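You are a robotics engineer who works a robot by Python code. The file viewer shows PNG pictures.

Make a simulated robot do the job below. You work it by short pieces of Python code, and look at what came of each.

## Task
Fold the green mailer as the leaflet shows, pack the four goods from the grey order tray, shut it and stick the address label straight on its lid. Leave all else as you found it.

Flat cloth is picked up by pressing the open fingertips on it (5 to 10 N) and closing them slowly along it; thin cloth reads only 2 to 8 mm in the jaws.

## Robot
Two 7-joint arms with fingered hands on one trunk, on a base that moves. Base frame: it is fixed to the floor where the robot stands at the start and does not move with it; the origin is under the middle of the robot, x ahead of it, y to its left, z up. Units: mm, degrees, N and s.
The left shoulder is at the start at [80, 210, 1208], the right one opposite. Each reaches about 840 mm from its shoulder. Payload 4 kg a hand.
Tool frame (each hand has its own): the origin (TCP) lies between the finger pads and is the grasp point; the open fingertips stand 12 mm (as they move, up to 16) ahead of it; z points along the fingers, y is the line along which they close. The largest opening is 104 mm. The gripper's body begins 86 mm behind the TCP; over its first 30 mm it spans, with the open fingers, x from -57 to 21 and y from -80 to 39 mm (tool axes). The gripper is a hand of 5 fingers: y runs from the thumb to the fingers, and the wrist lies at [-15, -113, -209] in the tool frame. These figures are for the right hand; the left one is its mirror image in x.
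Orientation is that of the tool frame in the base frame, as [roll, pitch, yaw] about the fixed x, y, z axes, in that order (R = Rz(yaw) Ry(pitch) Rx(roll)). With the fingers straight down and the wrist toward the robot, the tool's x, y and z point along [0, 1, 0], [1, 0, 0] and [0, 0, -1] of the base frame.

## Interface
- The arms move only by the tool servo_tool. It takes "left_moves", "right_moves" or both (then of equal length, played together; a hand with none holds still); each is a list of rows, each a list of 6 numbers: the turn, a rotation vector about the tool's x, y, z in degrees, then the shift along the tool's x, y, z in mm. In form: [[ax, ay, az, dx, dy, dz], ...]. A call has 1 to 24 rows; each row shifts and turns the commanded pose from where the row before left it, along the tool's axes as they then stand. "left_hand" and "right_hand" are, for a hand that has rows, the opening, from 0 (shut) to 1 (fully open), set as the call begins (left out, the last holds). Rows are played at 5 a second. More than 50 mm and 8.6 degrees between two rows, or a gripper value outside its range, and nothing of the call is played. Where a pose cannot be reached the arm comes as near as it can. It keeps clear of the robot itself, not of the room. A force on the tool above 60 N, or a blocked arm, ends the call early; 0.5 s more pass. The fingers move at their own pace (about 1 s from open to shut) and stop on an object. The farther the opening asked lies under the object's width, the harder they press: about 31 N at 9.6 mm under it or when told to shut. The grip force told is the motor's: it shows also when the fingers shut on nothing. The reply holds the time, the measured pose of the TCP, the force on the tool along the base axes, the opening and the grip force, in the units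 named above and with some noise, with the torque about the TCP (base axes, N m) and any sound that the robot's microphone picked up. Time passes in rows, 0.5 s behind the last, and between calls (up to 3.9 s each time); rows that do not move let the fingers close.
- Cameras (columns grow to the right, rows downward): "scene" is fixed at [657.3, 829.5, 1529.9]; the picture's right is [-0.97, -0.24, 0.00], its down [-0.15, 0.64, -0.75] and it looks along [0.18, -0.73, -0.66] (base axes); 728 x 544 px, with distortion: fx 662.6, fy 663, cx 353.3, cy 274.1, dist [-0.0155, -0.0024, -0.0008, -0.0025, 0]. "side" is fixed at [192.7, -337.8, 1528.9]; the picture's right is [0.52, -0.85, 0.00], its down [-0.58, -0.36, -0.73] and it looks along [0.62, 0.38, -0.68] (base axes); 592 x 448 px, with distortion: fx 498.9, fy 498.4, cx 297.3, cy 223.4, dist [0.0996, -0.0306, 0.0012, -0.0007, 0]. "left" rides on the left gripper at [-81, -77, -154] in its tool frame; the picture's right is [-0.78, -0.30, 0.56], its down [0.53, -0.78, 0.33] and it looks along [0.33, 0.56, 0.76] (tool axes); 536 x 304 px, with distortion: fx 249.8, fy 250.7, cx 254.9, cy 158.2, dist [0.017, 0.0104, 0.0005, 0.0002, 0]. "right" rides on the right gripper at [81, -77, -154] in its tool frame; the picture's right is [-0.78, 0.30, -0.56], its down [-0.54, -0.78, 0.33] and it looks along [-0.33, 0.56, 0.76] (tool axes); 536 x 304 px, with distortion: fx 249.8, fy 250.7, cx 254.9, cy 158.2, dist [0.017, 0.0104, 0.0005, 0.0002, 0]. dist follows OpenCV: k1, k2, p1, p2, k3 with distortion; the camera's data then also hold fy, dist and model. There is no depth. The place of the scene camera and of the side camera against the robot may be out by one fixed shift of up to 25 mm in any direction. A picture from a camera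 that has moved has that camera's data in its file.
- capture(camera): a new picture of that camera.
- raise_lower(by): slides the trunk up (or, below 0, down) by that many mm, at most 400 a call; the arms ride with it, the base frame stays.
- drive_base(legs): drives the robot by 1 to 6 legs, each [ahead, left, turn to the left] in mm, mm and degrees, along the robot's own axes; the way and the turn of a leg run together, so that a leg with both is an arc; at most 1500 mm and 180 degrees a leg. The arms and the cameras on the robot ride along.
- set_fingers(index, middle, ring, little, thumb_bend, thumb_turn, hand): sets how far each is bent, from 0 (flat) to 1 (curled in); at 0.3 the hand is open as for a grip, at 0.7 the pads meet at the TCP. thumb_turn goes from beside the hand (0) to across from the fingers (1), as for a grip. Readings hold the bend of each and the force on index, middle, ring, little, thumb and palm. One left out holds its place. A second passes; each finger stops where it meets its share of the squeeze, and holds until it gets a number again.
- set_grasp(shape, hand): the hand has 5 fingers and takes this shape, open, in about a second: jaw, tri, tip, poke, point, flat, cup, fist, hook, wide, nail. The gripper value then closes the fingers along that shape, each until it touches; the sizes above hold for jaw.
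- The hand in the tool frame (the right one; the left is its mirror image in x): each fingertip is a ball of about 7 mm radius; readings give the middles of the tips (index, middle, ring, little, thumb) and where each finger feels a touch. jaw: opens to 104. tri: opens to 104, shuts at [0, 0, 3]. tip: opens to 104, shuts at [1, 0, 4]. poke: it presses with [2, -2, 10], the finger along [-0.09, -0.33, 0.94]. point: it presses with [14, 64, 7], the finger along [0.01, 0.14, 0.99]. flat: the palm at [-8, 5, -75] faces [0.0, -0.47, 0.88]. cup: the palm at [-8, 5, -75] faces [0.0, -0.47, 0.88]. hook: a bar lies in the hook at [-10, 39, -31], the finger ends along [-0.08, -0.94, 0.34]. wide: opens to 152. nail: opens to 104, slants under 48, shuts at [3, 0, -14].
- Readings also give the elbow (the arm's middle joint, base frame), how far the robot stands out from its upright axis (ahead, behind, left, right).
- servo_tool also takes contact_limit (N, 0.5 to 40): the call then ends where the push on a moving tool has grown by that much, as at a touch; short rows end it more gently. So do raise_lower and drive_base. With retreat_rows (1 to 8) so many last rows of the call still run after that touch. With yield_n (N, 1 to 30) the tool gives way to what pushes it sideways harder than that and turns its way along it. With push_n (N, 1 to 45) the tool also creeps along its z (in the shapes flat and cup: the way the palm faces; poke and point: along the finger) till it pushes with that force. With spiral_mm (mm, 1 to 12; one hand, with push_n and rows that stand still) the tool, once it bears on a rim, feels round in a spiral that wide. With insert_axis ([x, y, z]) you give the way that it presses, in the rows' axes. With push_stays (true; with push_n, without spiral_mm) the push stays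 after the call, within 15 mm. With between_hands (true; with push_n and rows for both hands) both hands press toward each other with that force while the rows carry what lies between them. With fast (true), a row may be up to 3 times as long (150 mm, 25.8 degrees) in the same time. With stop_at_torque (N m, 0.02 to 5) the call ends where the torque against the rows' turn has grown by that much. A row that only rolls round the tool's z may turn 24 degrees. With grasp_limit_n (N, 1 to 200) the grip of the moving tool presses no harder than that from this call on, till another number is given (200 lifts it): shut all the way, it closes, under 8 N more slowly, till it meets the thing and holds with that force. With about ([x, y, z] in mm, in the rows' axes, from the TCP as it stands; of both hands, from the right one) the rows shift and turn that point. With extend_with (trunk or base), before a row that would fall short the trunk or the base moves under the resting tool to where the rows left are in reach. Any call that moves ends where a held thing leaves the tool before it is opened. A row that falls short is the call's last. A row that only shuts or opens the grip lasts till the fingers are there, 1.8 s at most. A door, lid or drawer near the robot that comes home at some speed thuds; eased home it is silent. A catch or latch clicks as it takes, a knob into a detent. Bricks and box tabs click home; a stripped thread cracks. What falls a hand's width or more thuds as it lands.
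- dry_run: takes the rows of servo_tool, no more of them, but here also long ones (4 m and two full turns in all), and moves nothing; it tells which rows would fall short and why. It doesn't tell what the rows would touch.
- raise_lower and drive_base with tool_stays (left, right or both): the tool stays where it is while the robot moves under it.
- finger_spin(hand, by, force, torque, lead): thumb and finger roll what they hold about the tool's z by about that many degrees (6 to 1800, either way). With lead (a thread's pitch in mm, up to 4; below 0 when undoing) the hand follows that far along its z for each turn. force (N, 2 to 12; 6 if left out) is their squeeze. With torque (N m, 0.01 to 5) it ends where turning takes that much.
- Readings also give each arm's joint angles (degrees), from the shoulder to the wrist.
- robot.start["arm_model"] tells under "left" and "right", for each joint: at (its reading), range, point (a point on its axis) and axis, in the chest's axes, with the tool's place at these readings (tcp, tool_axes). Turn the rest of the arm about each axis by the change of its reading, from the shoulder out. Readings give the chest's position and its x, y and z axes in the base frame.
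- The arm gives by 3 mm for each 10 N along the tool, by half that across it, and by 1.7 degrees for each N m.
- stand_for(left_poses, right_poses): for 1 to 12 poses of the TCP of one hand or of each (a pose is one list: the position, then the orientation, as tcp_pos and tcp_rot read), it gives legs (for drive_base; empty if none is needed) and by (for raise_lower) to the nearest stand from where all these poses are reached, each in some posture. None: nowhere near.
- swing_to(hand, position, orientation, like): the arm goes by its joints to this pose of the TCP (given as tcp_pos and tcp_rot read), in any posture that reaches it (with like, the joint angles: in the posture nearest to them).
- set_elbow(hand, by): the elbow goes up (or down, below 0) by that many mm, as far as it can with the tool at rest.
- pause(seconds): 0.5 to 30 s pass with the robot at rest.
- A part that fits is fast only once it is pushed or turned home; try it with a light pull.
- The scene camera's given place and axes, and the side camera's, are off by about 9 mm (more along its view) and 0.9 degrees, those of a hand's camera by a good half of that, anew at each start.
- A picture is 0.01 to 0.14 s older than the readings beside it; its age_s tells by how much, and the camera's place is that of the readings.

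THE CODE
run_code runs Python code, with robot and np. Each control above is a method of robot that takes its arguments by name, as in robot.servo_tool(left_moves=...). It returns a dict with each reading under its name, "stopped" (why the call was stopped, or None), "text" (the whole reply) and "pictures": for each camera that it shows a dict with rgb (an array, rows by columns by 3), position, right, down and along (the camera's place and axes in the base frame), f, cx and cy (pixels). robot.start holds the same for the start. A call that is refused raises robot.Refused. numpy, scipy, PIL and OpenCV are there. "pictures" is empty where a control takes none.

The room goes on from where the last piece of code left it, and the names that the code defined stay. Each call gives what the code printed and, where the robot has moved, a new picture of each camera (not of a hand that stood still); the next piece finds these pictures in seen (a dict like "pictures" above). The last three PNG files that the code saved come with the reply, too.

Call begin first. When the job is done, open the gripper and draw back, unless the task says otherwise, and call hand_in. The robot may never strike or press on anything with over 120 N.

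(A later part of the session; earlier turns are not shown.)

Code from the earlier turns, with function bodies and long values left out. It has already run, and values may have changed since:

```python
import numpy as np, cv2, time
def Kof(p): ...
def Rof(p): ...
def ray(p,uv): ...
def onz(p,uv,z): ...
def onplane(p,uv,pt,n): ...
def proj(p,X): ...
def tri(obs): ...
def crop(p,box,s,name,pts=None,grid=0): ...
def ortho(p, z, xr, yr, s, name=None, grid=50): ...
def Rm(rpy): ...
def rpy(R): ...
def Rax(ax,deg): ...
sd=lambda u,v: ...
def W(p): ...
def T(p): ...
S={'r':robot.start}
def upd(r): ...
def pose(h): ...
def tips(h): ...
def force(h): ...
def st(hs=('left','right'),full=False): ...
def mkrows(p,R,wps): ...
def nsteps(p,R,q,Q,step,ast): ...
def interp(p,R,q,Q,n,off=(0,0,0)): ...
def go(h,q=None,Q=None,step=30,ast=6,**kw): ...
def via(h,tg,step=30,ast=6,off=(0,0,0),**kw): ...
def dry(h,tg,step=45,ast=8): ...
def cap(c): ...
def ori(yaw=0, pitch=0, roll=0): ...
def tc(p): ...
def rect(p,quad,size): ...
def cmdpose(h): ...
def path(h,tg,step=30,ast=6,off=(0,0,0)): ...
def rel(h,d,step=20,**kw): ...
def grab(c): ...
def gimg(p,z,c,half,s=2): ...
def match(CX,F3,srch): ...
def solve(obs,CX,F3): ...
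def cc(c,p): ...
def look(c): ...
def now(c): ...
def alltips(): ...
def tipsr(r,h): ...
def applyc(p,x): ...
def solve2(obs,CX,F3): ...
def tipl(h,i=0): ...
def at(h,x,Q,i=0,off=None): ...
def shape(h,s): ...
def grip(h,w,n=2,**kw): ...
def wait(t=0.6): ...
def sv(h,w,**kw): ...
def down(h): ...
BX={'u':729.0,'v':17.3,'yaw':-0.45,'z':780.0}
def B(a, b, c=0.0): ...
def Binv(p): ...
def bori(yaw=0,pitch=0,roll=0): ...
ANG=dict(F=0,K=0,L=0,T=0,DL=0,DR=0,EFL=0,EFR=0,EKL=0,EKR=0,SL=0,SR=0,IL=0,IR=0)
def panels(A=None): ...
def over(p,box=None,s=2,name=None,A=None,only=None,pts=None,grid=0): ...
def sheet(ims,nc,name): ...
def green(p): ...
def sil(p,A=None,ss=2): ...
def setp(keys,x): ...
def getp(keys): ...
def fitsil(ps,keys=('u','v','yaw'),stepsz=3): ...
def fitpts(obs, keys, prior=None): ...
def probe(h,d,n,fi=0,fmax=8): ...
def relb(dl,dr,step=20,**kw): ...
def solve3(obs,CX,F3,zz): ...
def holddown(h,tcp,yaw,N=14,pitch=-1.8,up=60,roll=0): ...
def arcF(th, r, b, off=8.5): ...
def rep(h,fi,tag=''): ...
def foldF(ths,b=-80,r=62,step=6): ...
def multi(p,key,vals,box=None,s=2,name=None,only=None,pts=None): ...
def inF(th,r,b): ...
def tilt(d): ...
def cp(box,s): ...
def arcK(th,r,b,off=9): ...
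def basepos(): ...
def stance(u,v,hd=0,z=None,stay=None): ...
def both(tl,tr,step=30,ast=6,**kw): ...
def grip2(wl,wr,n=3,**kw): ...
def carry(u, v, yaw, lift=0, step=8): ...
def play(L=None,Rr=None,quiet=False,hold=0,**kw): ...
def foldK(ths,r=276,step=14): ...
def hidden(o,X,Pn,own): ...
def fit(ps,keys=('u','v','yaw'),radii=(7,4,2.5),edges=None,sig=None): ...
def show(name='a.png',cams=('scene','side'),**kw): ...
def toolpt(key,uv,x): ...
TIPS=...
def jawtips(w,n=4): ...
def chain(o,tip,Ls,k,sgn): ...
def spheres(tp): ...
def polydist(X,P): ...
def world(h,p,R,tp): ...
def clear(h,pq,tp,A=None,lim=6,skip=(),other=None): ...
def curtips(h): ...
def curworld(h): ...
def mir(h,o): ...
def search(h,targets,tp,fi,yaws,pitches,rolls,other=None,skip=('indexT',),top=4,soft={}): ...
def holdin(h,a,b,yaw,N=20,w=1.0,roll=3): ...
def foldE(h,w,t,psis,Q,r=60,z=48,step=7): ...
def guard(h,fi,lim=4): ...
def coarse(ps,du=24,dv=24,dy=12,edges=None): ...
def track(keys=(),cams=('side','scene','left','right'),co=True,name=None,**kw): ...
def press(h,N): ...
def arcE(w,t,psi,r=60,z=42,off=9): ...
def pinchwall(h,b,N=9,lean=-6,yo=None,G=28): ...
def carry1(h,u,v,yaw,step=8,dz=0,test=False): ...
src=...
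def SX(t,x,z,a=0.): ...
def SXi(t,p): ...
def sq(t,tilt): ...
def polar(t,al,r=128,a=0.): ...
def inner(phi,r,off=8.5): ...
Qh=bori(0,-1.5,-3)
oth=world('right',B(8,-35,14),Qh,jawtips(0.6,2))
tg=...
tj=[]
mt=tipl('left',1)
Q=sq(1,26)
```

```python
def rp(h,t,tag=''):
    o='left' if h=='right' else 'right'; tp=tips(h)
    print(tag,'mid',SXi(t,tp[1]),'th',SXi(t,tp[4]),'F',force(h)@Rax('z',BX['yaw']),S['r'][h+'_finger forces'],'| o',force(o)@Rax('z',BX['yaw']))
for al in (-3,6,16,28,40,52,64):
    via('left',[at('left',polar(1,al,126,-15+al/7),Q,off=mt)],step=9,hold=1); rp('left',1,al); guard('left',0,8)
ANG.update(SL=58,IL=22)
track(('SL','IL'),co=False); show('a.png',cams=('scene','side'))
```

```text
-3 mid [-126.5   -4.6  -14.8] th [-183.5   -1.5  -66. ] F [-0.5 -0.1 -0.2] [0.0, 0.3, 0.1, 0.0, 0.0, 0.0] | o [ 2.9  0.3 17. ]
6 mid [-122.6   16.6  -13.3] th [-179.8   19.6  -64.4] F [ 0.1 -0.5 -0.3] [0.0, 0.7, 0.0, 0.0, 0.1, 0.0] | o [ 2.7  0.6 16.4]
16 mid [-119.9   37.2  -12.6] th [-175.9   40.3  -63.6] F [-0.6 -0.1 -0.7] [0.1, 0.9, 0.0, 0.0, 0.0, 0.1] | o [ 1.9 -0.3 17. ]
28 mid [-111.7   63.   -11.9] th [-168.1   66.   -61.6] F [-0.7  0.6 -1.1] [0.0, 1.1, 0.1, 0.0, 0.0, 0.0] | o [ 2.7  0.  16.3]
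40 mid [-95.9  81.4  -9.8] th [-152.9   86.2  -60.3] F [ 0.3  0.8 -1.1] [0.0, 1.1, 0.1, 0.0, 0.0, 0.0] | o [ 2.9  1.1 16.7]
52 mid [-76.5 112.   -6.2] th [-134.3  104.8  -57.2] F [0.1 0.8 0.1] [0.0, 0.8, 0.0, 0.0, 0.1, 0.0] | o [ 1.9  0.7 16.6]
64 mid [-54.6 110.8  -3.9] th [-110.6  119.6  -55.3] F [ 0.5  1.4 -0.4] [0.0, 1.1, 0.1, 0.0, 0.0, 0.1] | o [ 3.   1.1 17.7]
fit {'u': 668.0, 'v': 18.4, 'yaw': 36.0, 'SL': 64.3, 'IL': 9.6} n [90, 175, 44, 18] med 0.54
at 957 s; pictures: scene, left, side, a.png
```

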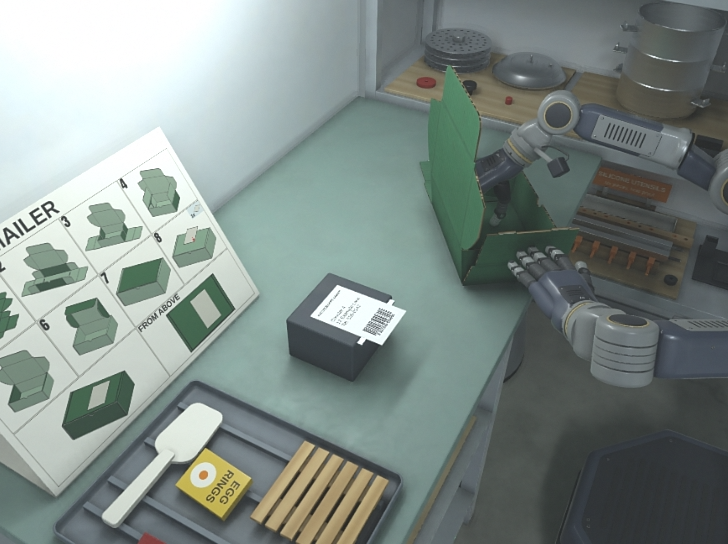

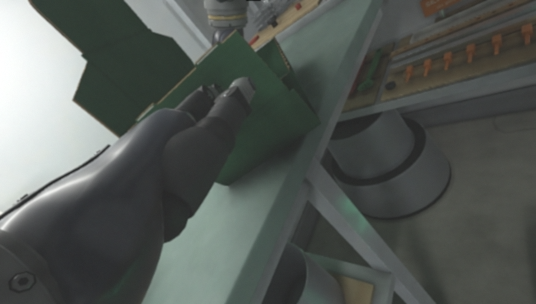

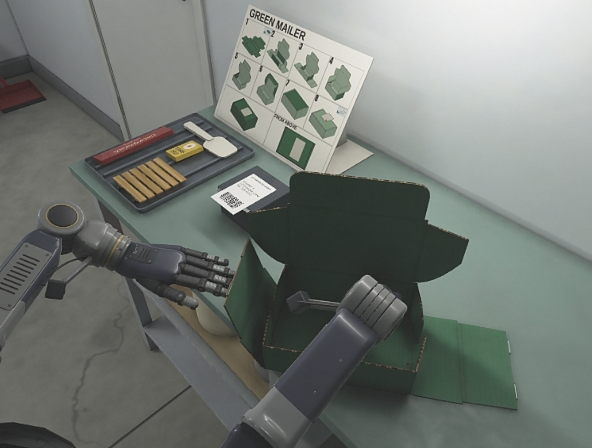

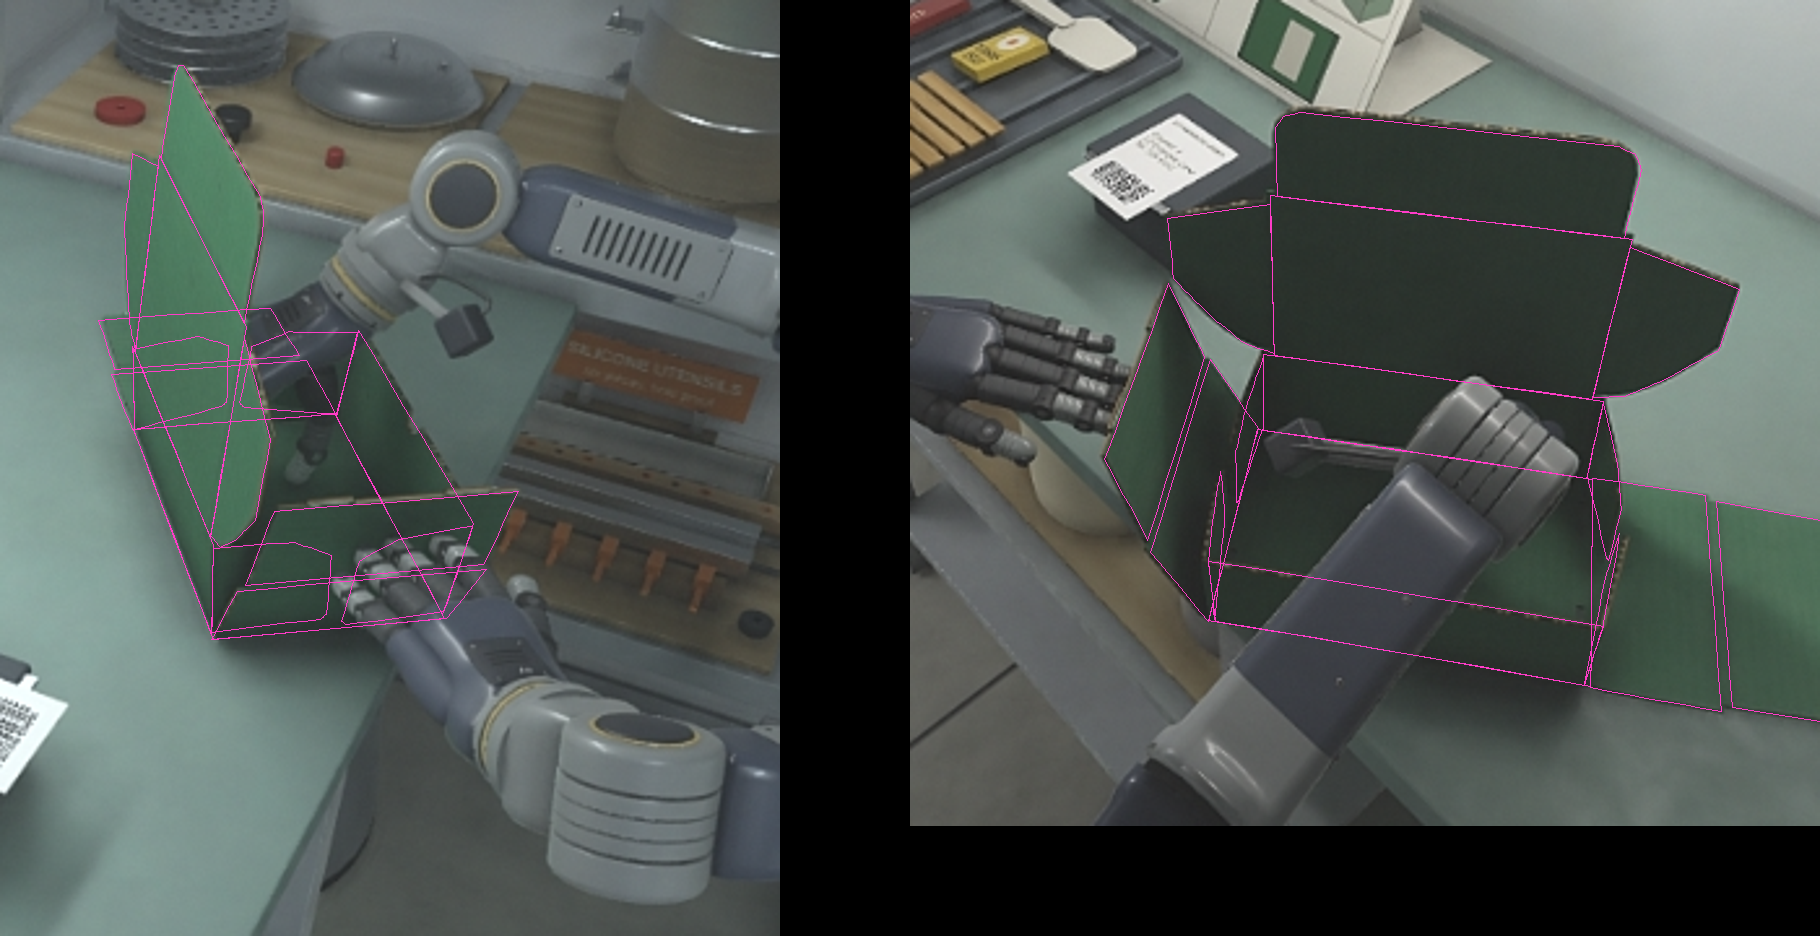

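```python
for al in (74,82,89,95,101):
    via('left',[at('left',polar(1,al,126,-4),Q,off=mt)],step=7,hold=1); rp('left',1,al); guard('left',0,8)
ANG.update(SL=91,IL=32,EFL=90,EKL=90)
track(('SL','IL','F','K'),co=False); show('a.png',cams=('side','right'))
```

```text
74 mid [-33.2 133.4  -3.8] th [-90.9 127.1 -54.1] F [-0.5  0.8  0.7] [0.0, 0.9, 0.0, 0.1, 0.0, 0.0] | o [ 2.3  0.7 17.3]
82 mid [-15.9 124.6  -5.4] th [-72.8 130.  -55.8] F [ 0.6  0.7 -0.4] [0.0, 0.8, 0.0, 0.1, 0.0, 0.0] | o [ 2.6  0.6 16.4]
89 mid [  0.2 128.3  -1.5] th [-57.6 130.2 -52.6] F [-0.4  0.8 -0.2] [0.0, 0.9, 0.1, 0.0, 0.0, 0.0] | o [ 2.4  0.5 17.1]
95 mid [ 11.2 129.3  -2.6] th [-45.3 132.3 -54.3] F [-0.2  1.6 -0.1] [0.1, 1.4, 0.0, 0.0, 0.0, 0.1] | o [ 1.5  0.6 16.6]
101 mid [ 23.5 126.3  -5.1] th [-32.2 129.6 -55.6] F [1.  1.9 0.2] [0.0, 1.8, 0.0, 0.1, 0.1, 0.0] | o [ 1.8  0.4 16.8]
fit {'u': 668.8, 'v': 17.8, 'yaw': 35.8, 'SL': 90.1, 'IL': 33.3, 'F': 86.1, 'K': 84.9} n [83, 152, 54, 11] med 0.45
at 963 s; pictures: scene, left, side, a.png
```

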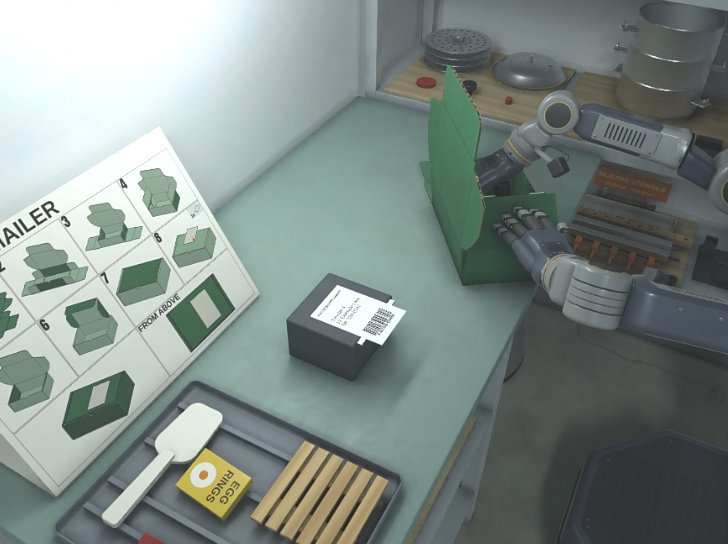

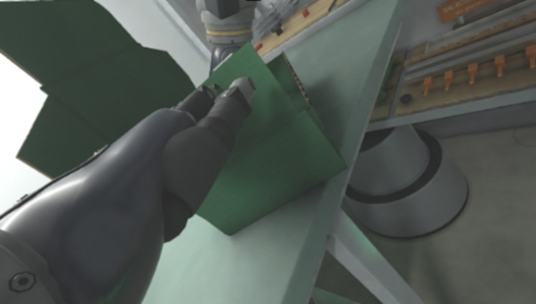

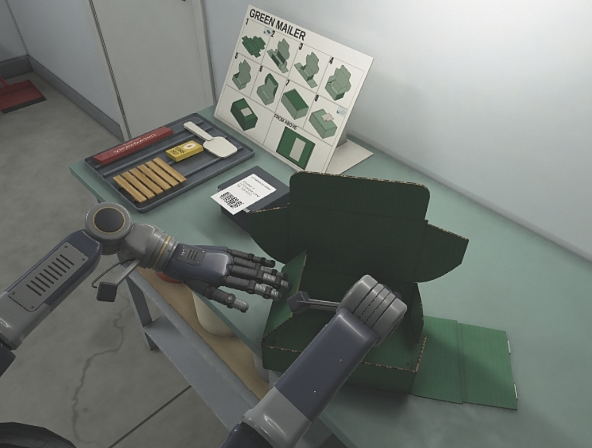

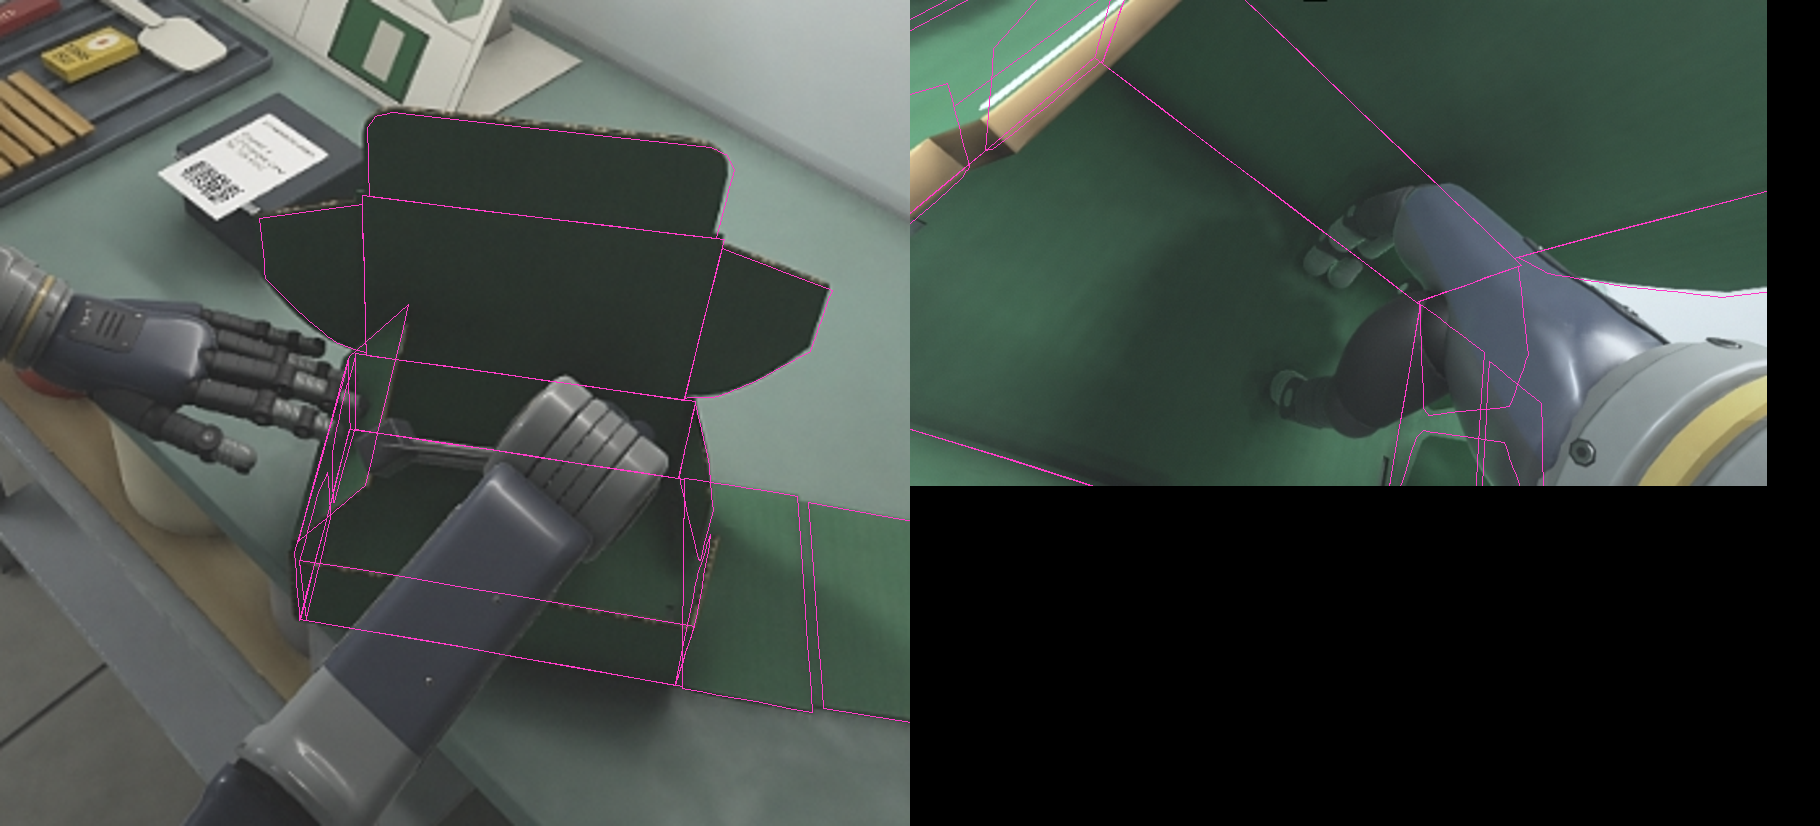

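```python
via('left',[at('left',SX(1,8,134,-2),Q,off=mt)],step=7,hold=1); rp('left',1,'flat')
shape('left','wide'); rp('left',1,'wide')
Q=sq(1,30)
via('left',[at('left',SX(1,4,136,0),Q,1)],step=7,hold=1); rp('left',1,'wide2')
shape('left','jaw'); rp('left',1,'jaw')
via('left',[at('left',SX(1,*inner(20,50),0),Q,1)],step=7,hold=1); rp('left',1,'jaw2')
print([SXi(1,x) for x in tips('left')])
```

```text
flat mid [  9.8 139.1  -1.6] th [-47.5 140.3 -52. ] F [-1.3  1.4 -0.1] [0.0, 1.0, 0.0, 0.1, 0.1, 0.0] | o [ 1.5  1.  17.2]
wide mid [ -8.  122.7  -0.6] th [-147.8   48.1  -22.8] F [0.  0.4 0.1] [0.0, 0.5, 0.1, 0.0, 0.0, 0.1] | o [ 2.3  0.9 17.7]
wide2 mid [  2.8 133.2  -0.1] th [-142.    53.3  -10.4] F [0.1 1.8 0.1] [0.0, 1.0, 0.0, 0.0, 0.1, 0.0] | o [ 2.7  0.9 17. ]
jaw mid [ -9.  108.5   0.6] th [-114.8   49.7  -12.4] F [-0.8  0.2  0.5] [0.5, 0.1, 0.0, 0.0, 0.0, 0.1] | o [ 2.7  0.9 17.7]
jaw2 mid [ 10.  130.9  -1.8] th [-93.2  73.9 -12.6] F [-0.8  1.7  0.1] [0.1, 1.5, 0.0, 0.0, 0.0, 0.0] | o [ 2.1  0.4 17.2]
[array([  8.8, 132.3, -18.6]), array([ 10. , 130.9,  -1.8]), array([  9.6, 134.7,  16.2]), array([ -2.9, 149.7,  31. ]), array([-93.2,  73.9, -12.6])]
at 969 s; pictures: scene, left, side
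```

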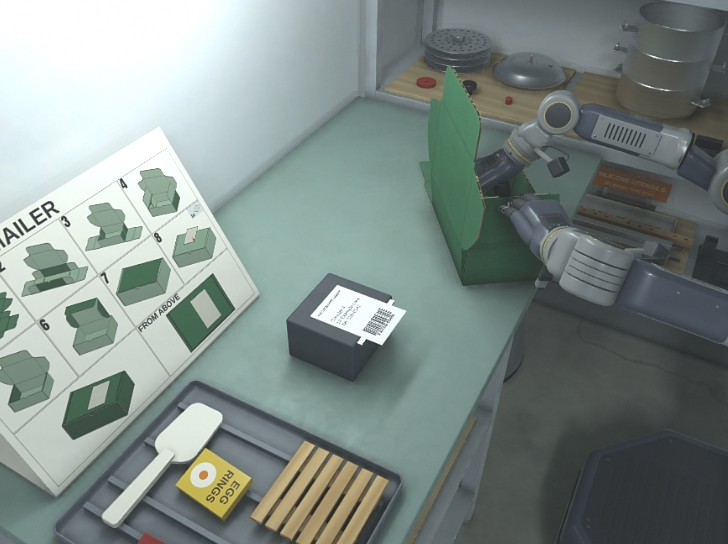

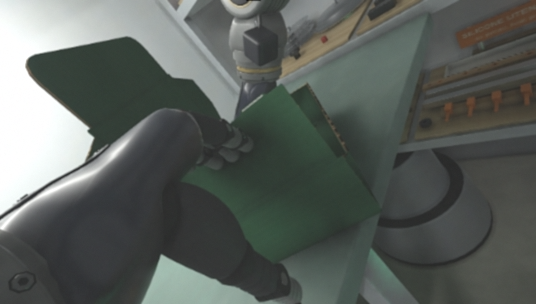

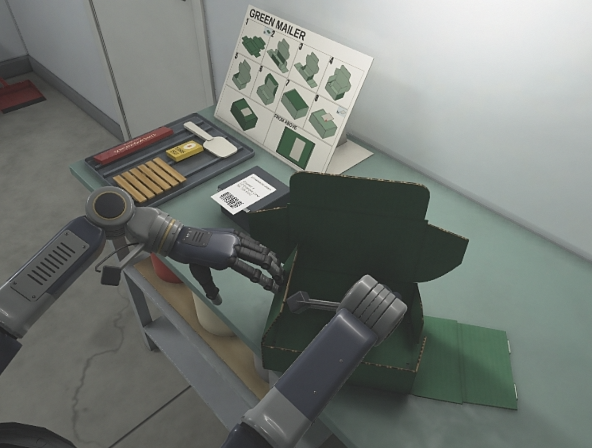

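```python
src='''
def rollpose(t,phi,r,zt,xt=-9.5,a=-10):
    Pf=inner(phi,r)
    if phi<80: Pt=Pf-77*np.array([np.cos(np.radians(34)),np.sin(np.radians(34))])
    else: Pt=np.array([xt,zt])
    d=Pf-Pt; D=np.linalg.norm(d); tl=np.degrees(np.arctan2(d[1],d[0])); Q=sq(t,tl); m=(Pf+Pt)/2
    return (SX(t,m[0],m[1],a)-Q@[0,0,3.5],Q),(D-15)/104,tl
ROLL=[(35,50,0),(50,50,0),(65,50,0),(80,50,53),(95,50,48),(108,50,46),(120,50,44),(132,50,42),(144,49,41),(155,47,40),(165,45,38),(173,44,36),(180,44,34)]
'''
open('h17.py','w').write(src); exec(src)
for ph,r_,zt in ROLL:
    pq,w,tl=rollpose(1,ph,r_,zt)
    A={'SL':90,'IL':ph}
    print(ph,round(w,2),round(tl),clear('left',pq,jawtips(w),A=A,lim=4,other=curworld('right')),'R:',{k:v for k,v in clear('right',pose('right'),curtips('right'),A=A,lim=25).items() if 'IL' in k})
print(dry('left',[rollpose(1,*x)[0] for x in ROLL]))
```

```text
35 0.6 34 {'indexT-IL': 0, 'middle-IL': 3, 'middleT-IL': 0, 'ringT-IL': 3} R: {'cam-IL': 8}
50 0.6 34 {'indexT-IL': 0, 'middle-IL': 4, 'middleT-IL': 0, 'ringT-IL': 3} R: {'cam-IL': 19}
65 0.6 34 {'indexT-IL': -1, 'middleT-IL': -1, 'ringT-IL': 4} R: {}
80 0.58 36 {'thumbT-SL': 2, 'indexT-IL': -1, 'middleT-IL': -1, 'ringT-IL': 3} R: {}
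95 0.57 29 {'thumbT-SL': 2, 'indexT-IL': -1, 'middleT-IL': -1, 'ringT-IL': 3} R: {}
108 0.53 21 {'thumbT-SL': 2, 'indexT-IL': -1, 'middleT-IL': -1, 'ringT-IL': 3} R: {}
120 0.48 15 {'thumbT-SL': 2, 'indexT-IL': -1, 'middleT-IL': -1, 'ringT-IL': 3} R: {}
132 0.42 8 {'thumbT-SL': 1, 'indexT-IL': -1, 'middleT-IL': -1, 'ringT-IL': 3} R: {}
144 0.35 2 {'thumb-SL': 3, 'thumbT-SL': 1, 'indexT-IL': -1, 'middleT-IL': -1, 'ringT-IL': 2} R: {}
155 0.27 -3 {'thumb-SL': 3, 'thumbT-SL': 1, 'indexT-IL': -1, 'middleT-IL': -1, 'ringT-IL': 2} R: {}
165 0.2 -5 {'thumb-SL': 2, 'thumbT-SL': 1, 'indexT-IL': -1, 'middleT-IL': -1, 'ringT-IL': 2} R: {}
173 0.14 -6 {'thumb-SL': 2, 'thumbT-SL': 1, 'index-IL': 3, 'indexT-IL': -1, 'middleT-IL': -1, 'ringT-IL': 1} R: {}
180 0.09 -7 {'indexT-EFL': 2, 'middleT-EFL': 3, 'middleT-EKL': 3, 'ringT-EKL': 3, 'thumb-SL': 2, 'thumbT-SL': 1, 'index-IL': 3, 'indexT-IL': -1, 'middleT-IL': -1, 'ringT-IL': 1, 'littleT-IL': 3} R: {}
every row is in reach
left fingertips at the last pose, as now bent (base frame): [[615.0, -108.0, 806.0], [632.0, -104.0, 806.0], [648.0, -98.0, 808.0], [662.0, -92.0, 828.0], [579.0, 2.0, 821.0]]
at 972 s; pictures: scene, side
```

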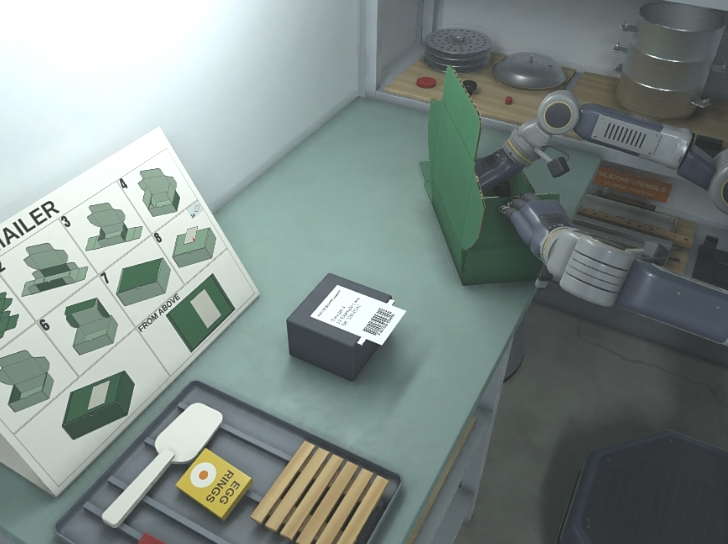

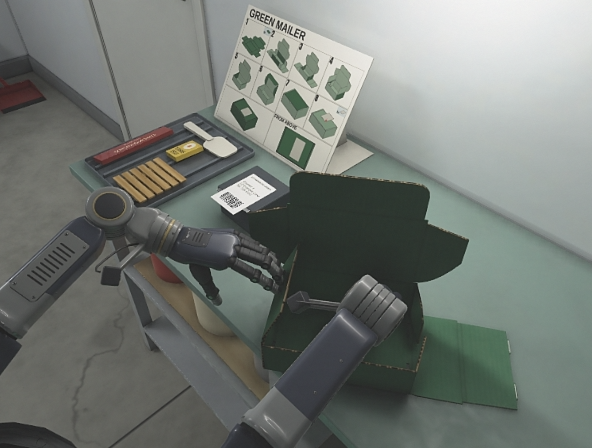

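```python
def roll(h,t,steps,lim=12,**kw):
    for x in steps:
        pq,w,tl=rollpose(t,*x)
        k={} if abs(w-S.get('w'+h,9))<0.03 else {h+'_hand':float(w)}
        if k: S['w'+h]=w
        via(h,[pq],step=6,ast=3,hold=1,**k,**kw); rp(h,t,x[0]); guard(h,0,lim)
roll('left',1,ROLL[:5])
ANG.update(SL=90,IL=95)
show('a.png',cams=('scene','right'))
```

```text
35 mid [ 22.6 126.4   1. ] th [-41.2  85.9 -11.1] F [-0.1  2.8  0.3] [2.2, 0.0, 0.1, 0.0, 0.0, 0.1] | o [ 2.3  0.8 17.3]
50 mid [ 35.1 117.8   2.1] th [-27.7  76.5  -9. ] F [0.2 1.9 0.3] [1.2, 0.9, 0.0, 0.0, 0.0, 0.0] | o [ 1.4  1.  17.2]
65 mid [ 45.6 108.    0.9] th [-18.5  65.8 -10.2] F [1.5 1.  2.2] [0.0, 2.2, 0.0, 0.0, 0.0, 0.0] | o [ 2.   0.8 17.9]
80 mid [51.2 98.9  0.8] th [-11.9  55.2 -10.1] F [0.3 1.4 2.1] [0.0, 2.1, 0.0, 0.0, 0.0, 0.1] | o [ 2.3  0.5 16.9]
95 mid [57.7 86.3  1. ] th [-10.3  48.9 -10.2] F [1.2 0.3 1.7] [0.4, 1.3, 0.1, 0.0, 0.2, 0.1] | o [ 1.5  0.6 17.6]
at 980 s; pictures: scene, left, side, a.png
```

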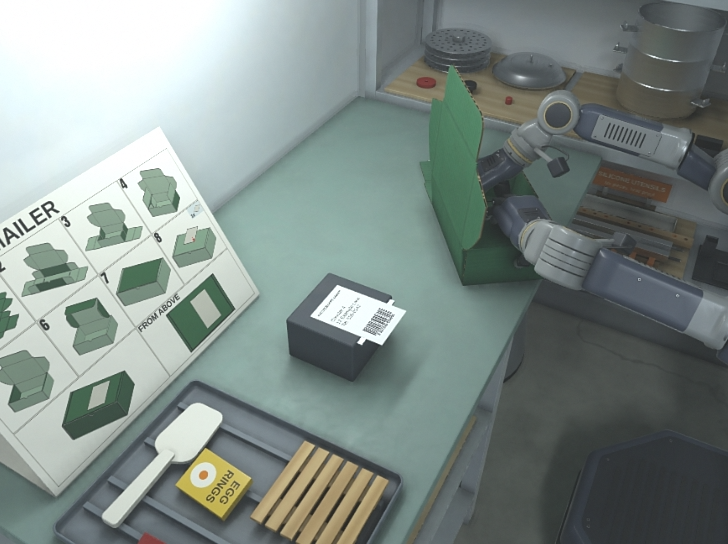

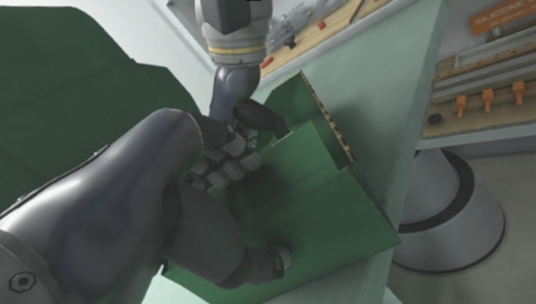

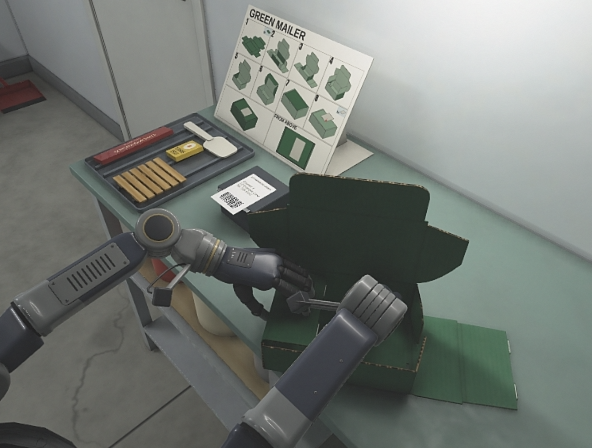

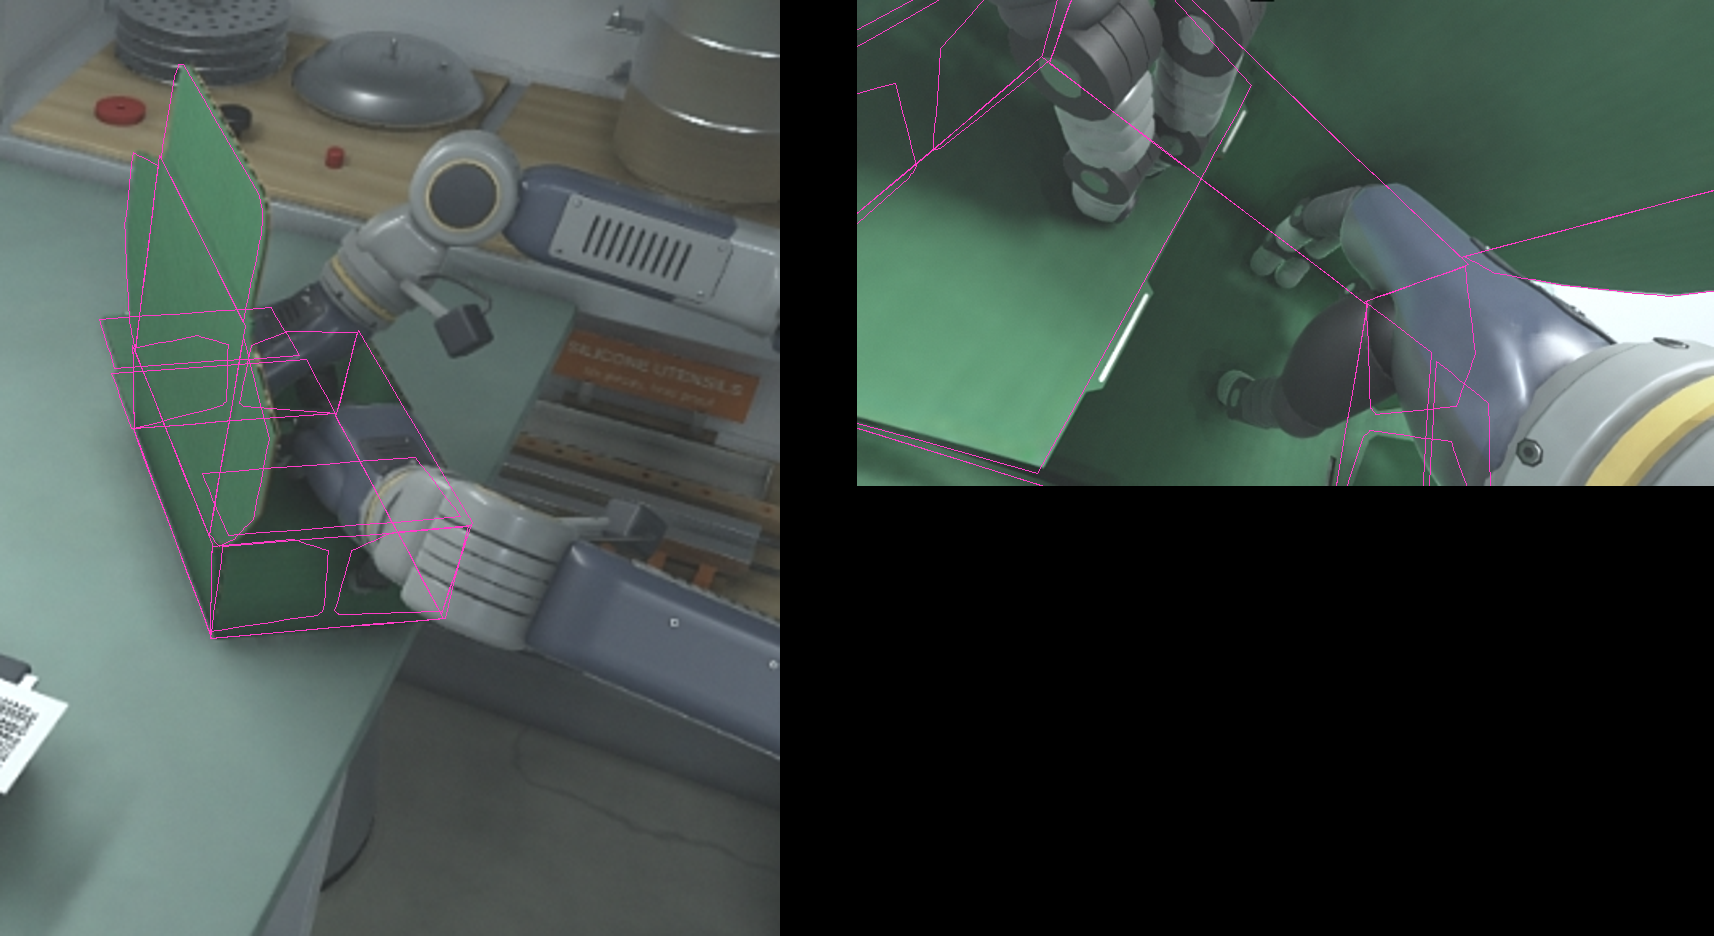

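```python
roll('left',1,ROLL[5:11])
ANG.update(SL=90,IL=165)
show('a.png',cams=('left','right'))
```

```text
108 mid [54.7 70.5  2.8] th [ -8.7  47.1 -10.1] F [-0.1  2.5  3.8] [1.7, 0.4, 0.2, 0.0, 4.0, 0.0] | o [ 2.   0.4 15.8]
120 mid [54.3 61.2  0.6] th [-8.4 44.9 -9. ] F [0.6 2.5 3. ] [1.2, 0.1, 0.8, 0.0, 2.1, 0.0] | o [ 2.   0.1 17.6]
132 mid [46.5 51.3  2.3] th [-9.7 43.8 -8.7] F [1.1 1.9 3. ] [2.2, 0.4, 0.1, 0.0, 3.4, 0.0] | o [ 1.7  0.2 17.5]
144 mid [39.8 43.4  1.8] th [-10.4  42.9  -9.4] F [0.9 3.1 4.4] [2.1, 0.1, 0.0, 0.0, 4.2, 0.1] | o [ 2.4 -0.3 17.5]
155 mid [29.3 40.5 -0.2] th [ -8.   42.6 -10.2] F [1.1 6.2 3.7] [2.1, 0.1, 0.1, 0.0, 8.5, 0.0] | o [ 1.  -0.6 19. ]
165 mid [26.3 36.1  0.7] th [ -6.9  39.6 -10.9] F [-0.2  6.3  5.7] [8.8, 2.4, 0.2, 0.1, 17.7, 0.0] | o [ 2.9 -1.7 19.1]
Traceback (most recent call last):
  File "code103", line 1, in <module>
    roll('left',1,ROLL[5:11])
    ~~~~^^^^^^^^^^^^^^^^^^^^^
  File "code102", line 6, in roll
    via(h,[pq],step=6,ast=3,hold=1,**k,**kw); rp(h,t,x[0]); guard(h,0,lim)
                                                            ~~~~~^^^^^^^^^
  File "code68", line 18, in guard
    if max(ff)>lim: raise RuntimeError('force '+str(ff))
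                    ^^^^^^^^^^^^^^^^^^^^^^^^^^^^^^^^^^^^
RuntimeError: force [8.8, 2.4, 0.2, 0.1, 17.7, 0.0]
at 987 s; pictures: scene, left, side
```

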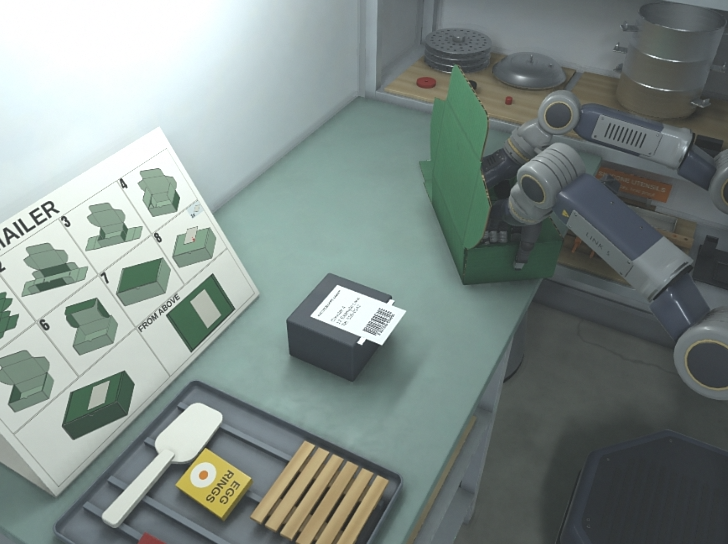

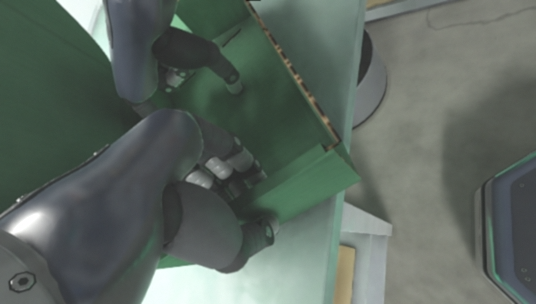

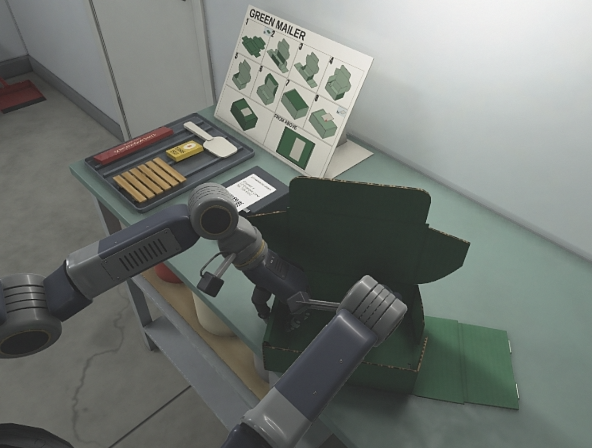

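```python
ANG.update(SL=91,IL=163)
ps=track(('SL','IL','F','K','L'),co=False)
p=ps[3]; q=ps[2]
def enh(p,g=0.6):
    p=dict(p); p['rgb']=(255*(p['rgb']/255.)**g).astype(np.uint8); return p
sheet([crop(enh(p),(0,0,300,200),3.2,None),over(enh(p),(0,0,300,200),3.2),crop(enh(q),(150,60,450,260),3.2,None),over(enh(q),(150,60,450,260),3.2)],2,'a.png')
print(S['r']['text'])
```

```text
fit {'u': 669.2, 'v': 15.2, 'yaw': 36.3, 'SL': 85.5, 'IL': 163.3, 'F': 87.4, 'K': 86.6, 'L': 7.6} n [58, 144, 49, 13] med 0.45
t: 986.6
left_tcp_pos: [602.9, -57.7, 820.1]
left_tcp_rot: [-174.6, 0.1, 20.5]
left_wrist_force: [-2.4, 5.8, 5.7]
left_torque: [0.04, -0.06, 0.04]
left_gripper_width: 22.7
left_finger_force: 14.9
left_shape: jaw
left_bend: [0.64, 0.64, 0.64, 0.64, 0.61, 1.0]
left_finger forces: [8.8, 2.4, 0.2, 0.1, 17.7, 0.0]
left_fingertips: [[-6.7, 16.5, 3.1], [10.5, 17.3, 2.4], [27.4, 17.0, -0.9], [43.4, 16.9, -11.9], [-1.2, -16.1, 2.0]]
left_touch: [[-6.9, 12.0, 5.1], [11.0, 11.4, 3.9], -, -, [-0.9, -10.5, 1.0]]
left_joint angles: [13.9, 21.5, -34.1, 88.6, 29.3, -79.4, -32.0]
left_elbow: [357.5, 204.3, 937.3]
right_tcp_pos: [672.1, -182.9, 794.0]
right_tcp_rot: [180.0, 3.2, 110.3]
right_wrist_force: [3.3, -0.6, 19.1]
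right_still pressing with: 18
right_torque: [0.1, 0.03, -0.01]
right_gripper_width: 55.1
right_finger_force: 0.9
right_shape: tri
right_bend: [0.48, 0.46, 0.96, 0.97, 0.49, 1.0]
right_finger forces: [8.9, 0.0, 0.0, 0.0, 9.6, 0.1]
right_fingertips: [[8.0, 34.7, 4.0], [-9.2, 38.1, 3.8], [-24.3, -7.8, -56.7], [-35.9, -8.1, -62.5], [-1.1, -32.0, 2.6]]
right_touch: [[10.7, 36.9, 10.7], -, -, -, [2.5, -35.0, 11.6]]
right_joint angles: [-27.0, 27.5, 22.5, 71.7, 6.5, -63.8, -33.2]
right_elbow: [276.5, -177.1, 948.1]
left joints allow a turn about the tool's z of: [150.0, -110.0]
trunk travel left (down, up): [-597.0, 243.0]
robot x, y, heading: [132.7, 9.6, -14.7]
stands out: [636.0, 270.0, 305.0, 296.0]
chest position: [134.0, 15.4, 1221.7]
chest axes: [[0.9673, -0.2535, 0.0004], [0.2535, 0.9673, -0.001], [-0.0002, 0.001, 1.0]]
at 987 s; pictures: a.png
```

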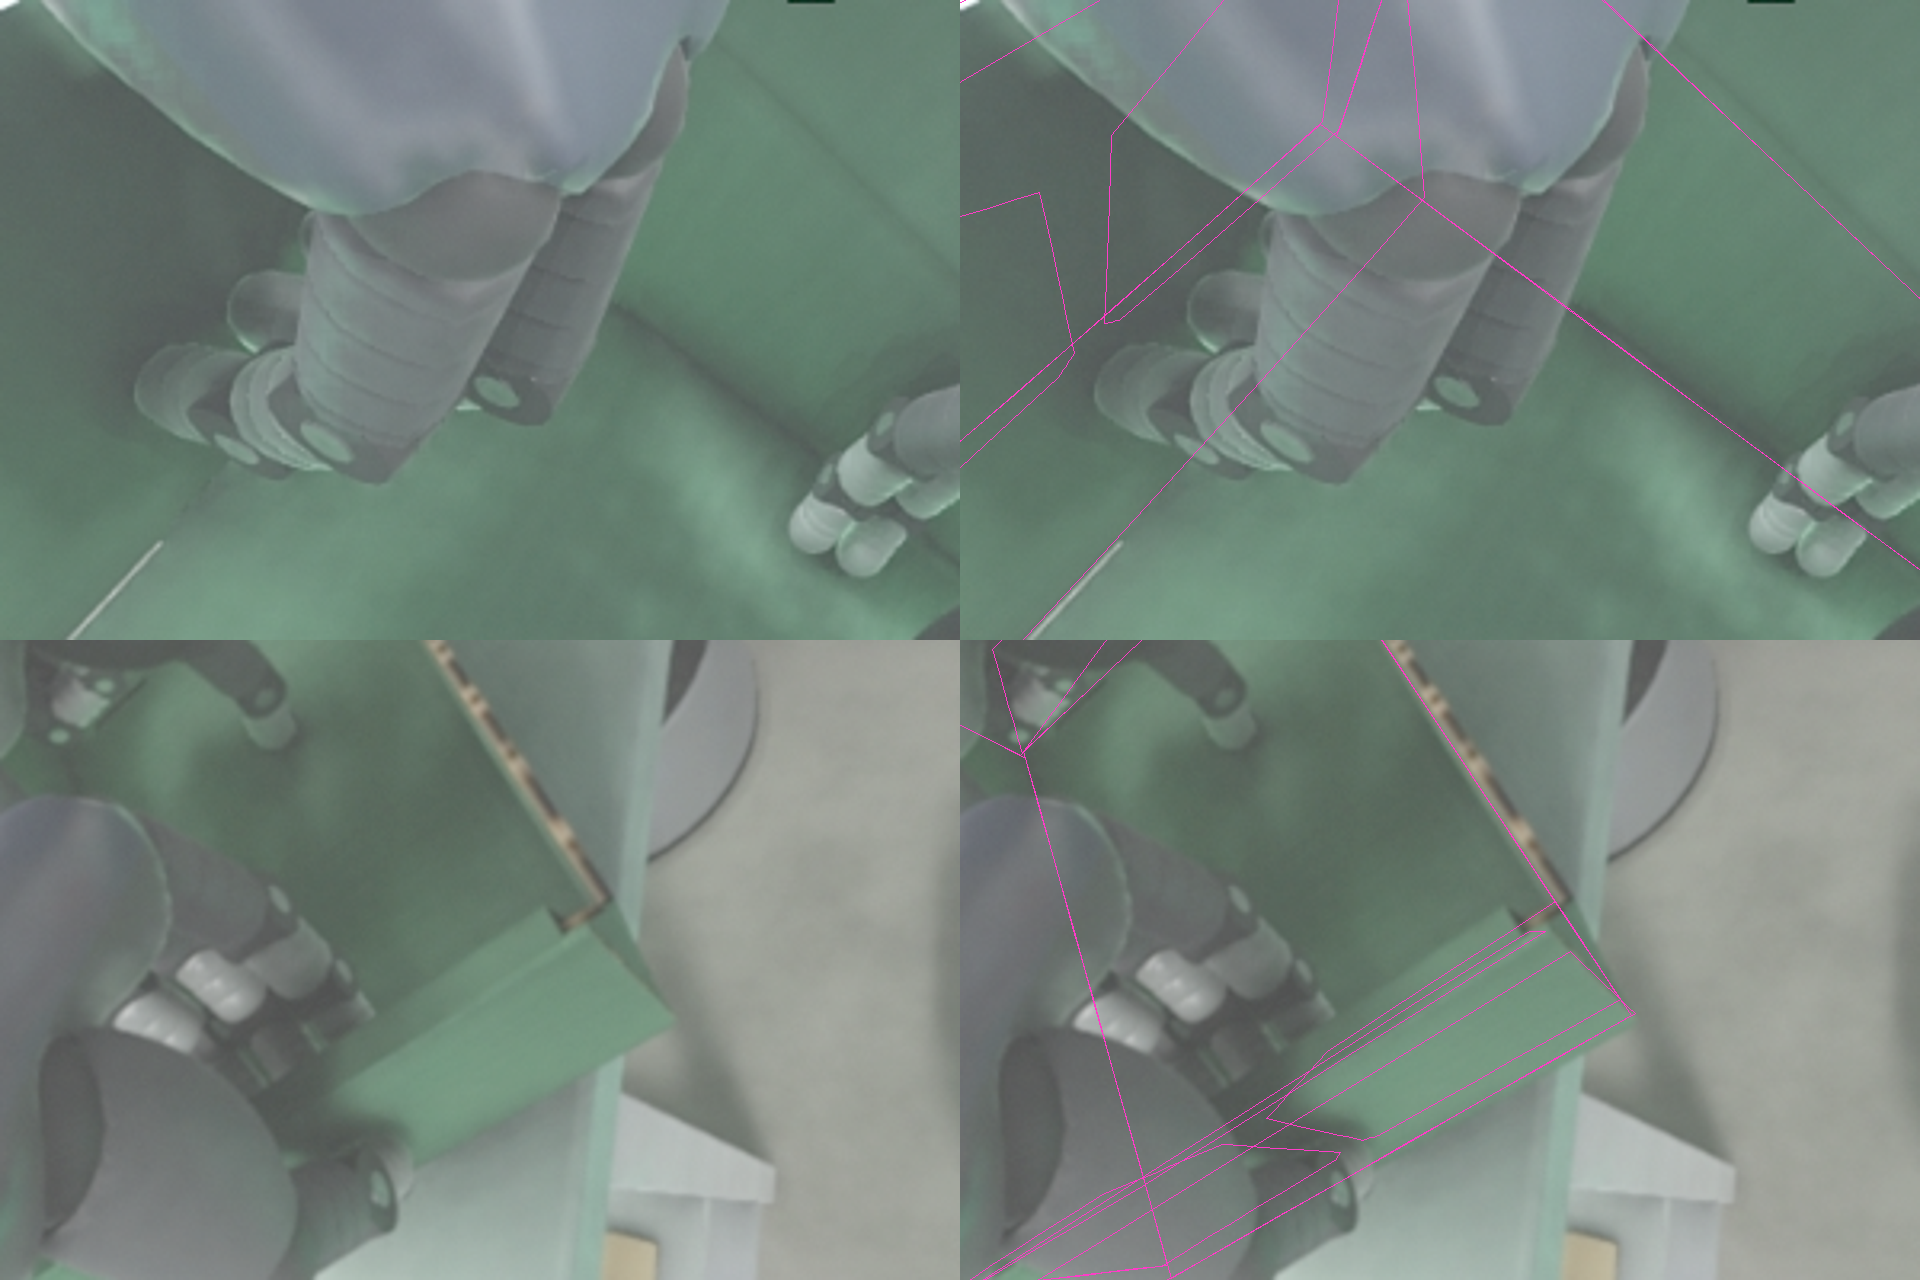

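```python
def bvec(t,x,z): return SX(t,x,z)-SX(t,0,0)
ANG['SL']=90
rel('left',bvec(1,-1.5,2.0),hold=2); rp('left',1,'eased')
for w in (0.16,0.12,0.08):
    rel('left',bvec(1,-1.8,0),hold=3,left_hand=w); rp('left',1,w); print(S['r']['left_gripper_width'])
```

```text
eased mid [24.9 35.4  2.8] th [-9.4 40.6 -8.2] F [-1.1  2.8  2.1] [4.4, 0.4, 1.2, 0.1, 9.0, 0.0] | o [ 1.  -0.8 18.8]
0.16 mid [21.4 36.9  2. ] th [-10.2  40.2  -8.6] F [-0.4  0.6  1.7] [5.9, 1.2, 1.5, 0.1, 9.5, 0.1] | o [ 2.4 -1.3 19.1]
19.8
0.12 mid [19.9 38.2  2.4] th [-9.4 41.8 -8.5] F [-1.7 -0.3  3.6] [8.4, 2.6, 2.0, 0.0, 12.9, 0.1] | o [ 2.5 -0.3 18.6]
15.7
0.08 mid [12.4 37.   1.6] th [-8.3 38.2 -8.8] F [-2.8  1.9  2. ] [7.4, 2.5, 0.6, 0.1, 12.7, 0.0] | o [ 2.1 -1.5 18.5]
10.5
at 992 s; pictures: scene, left, side
```

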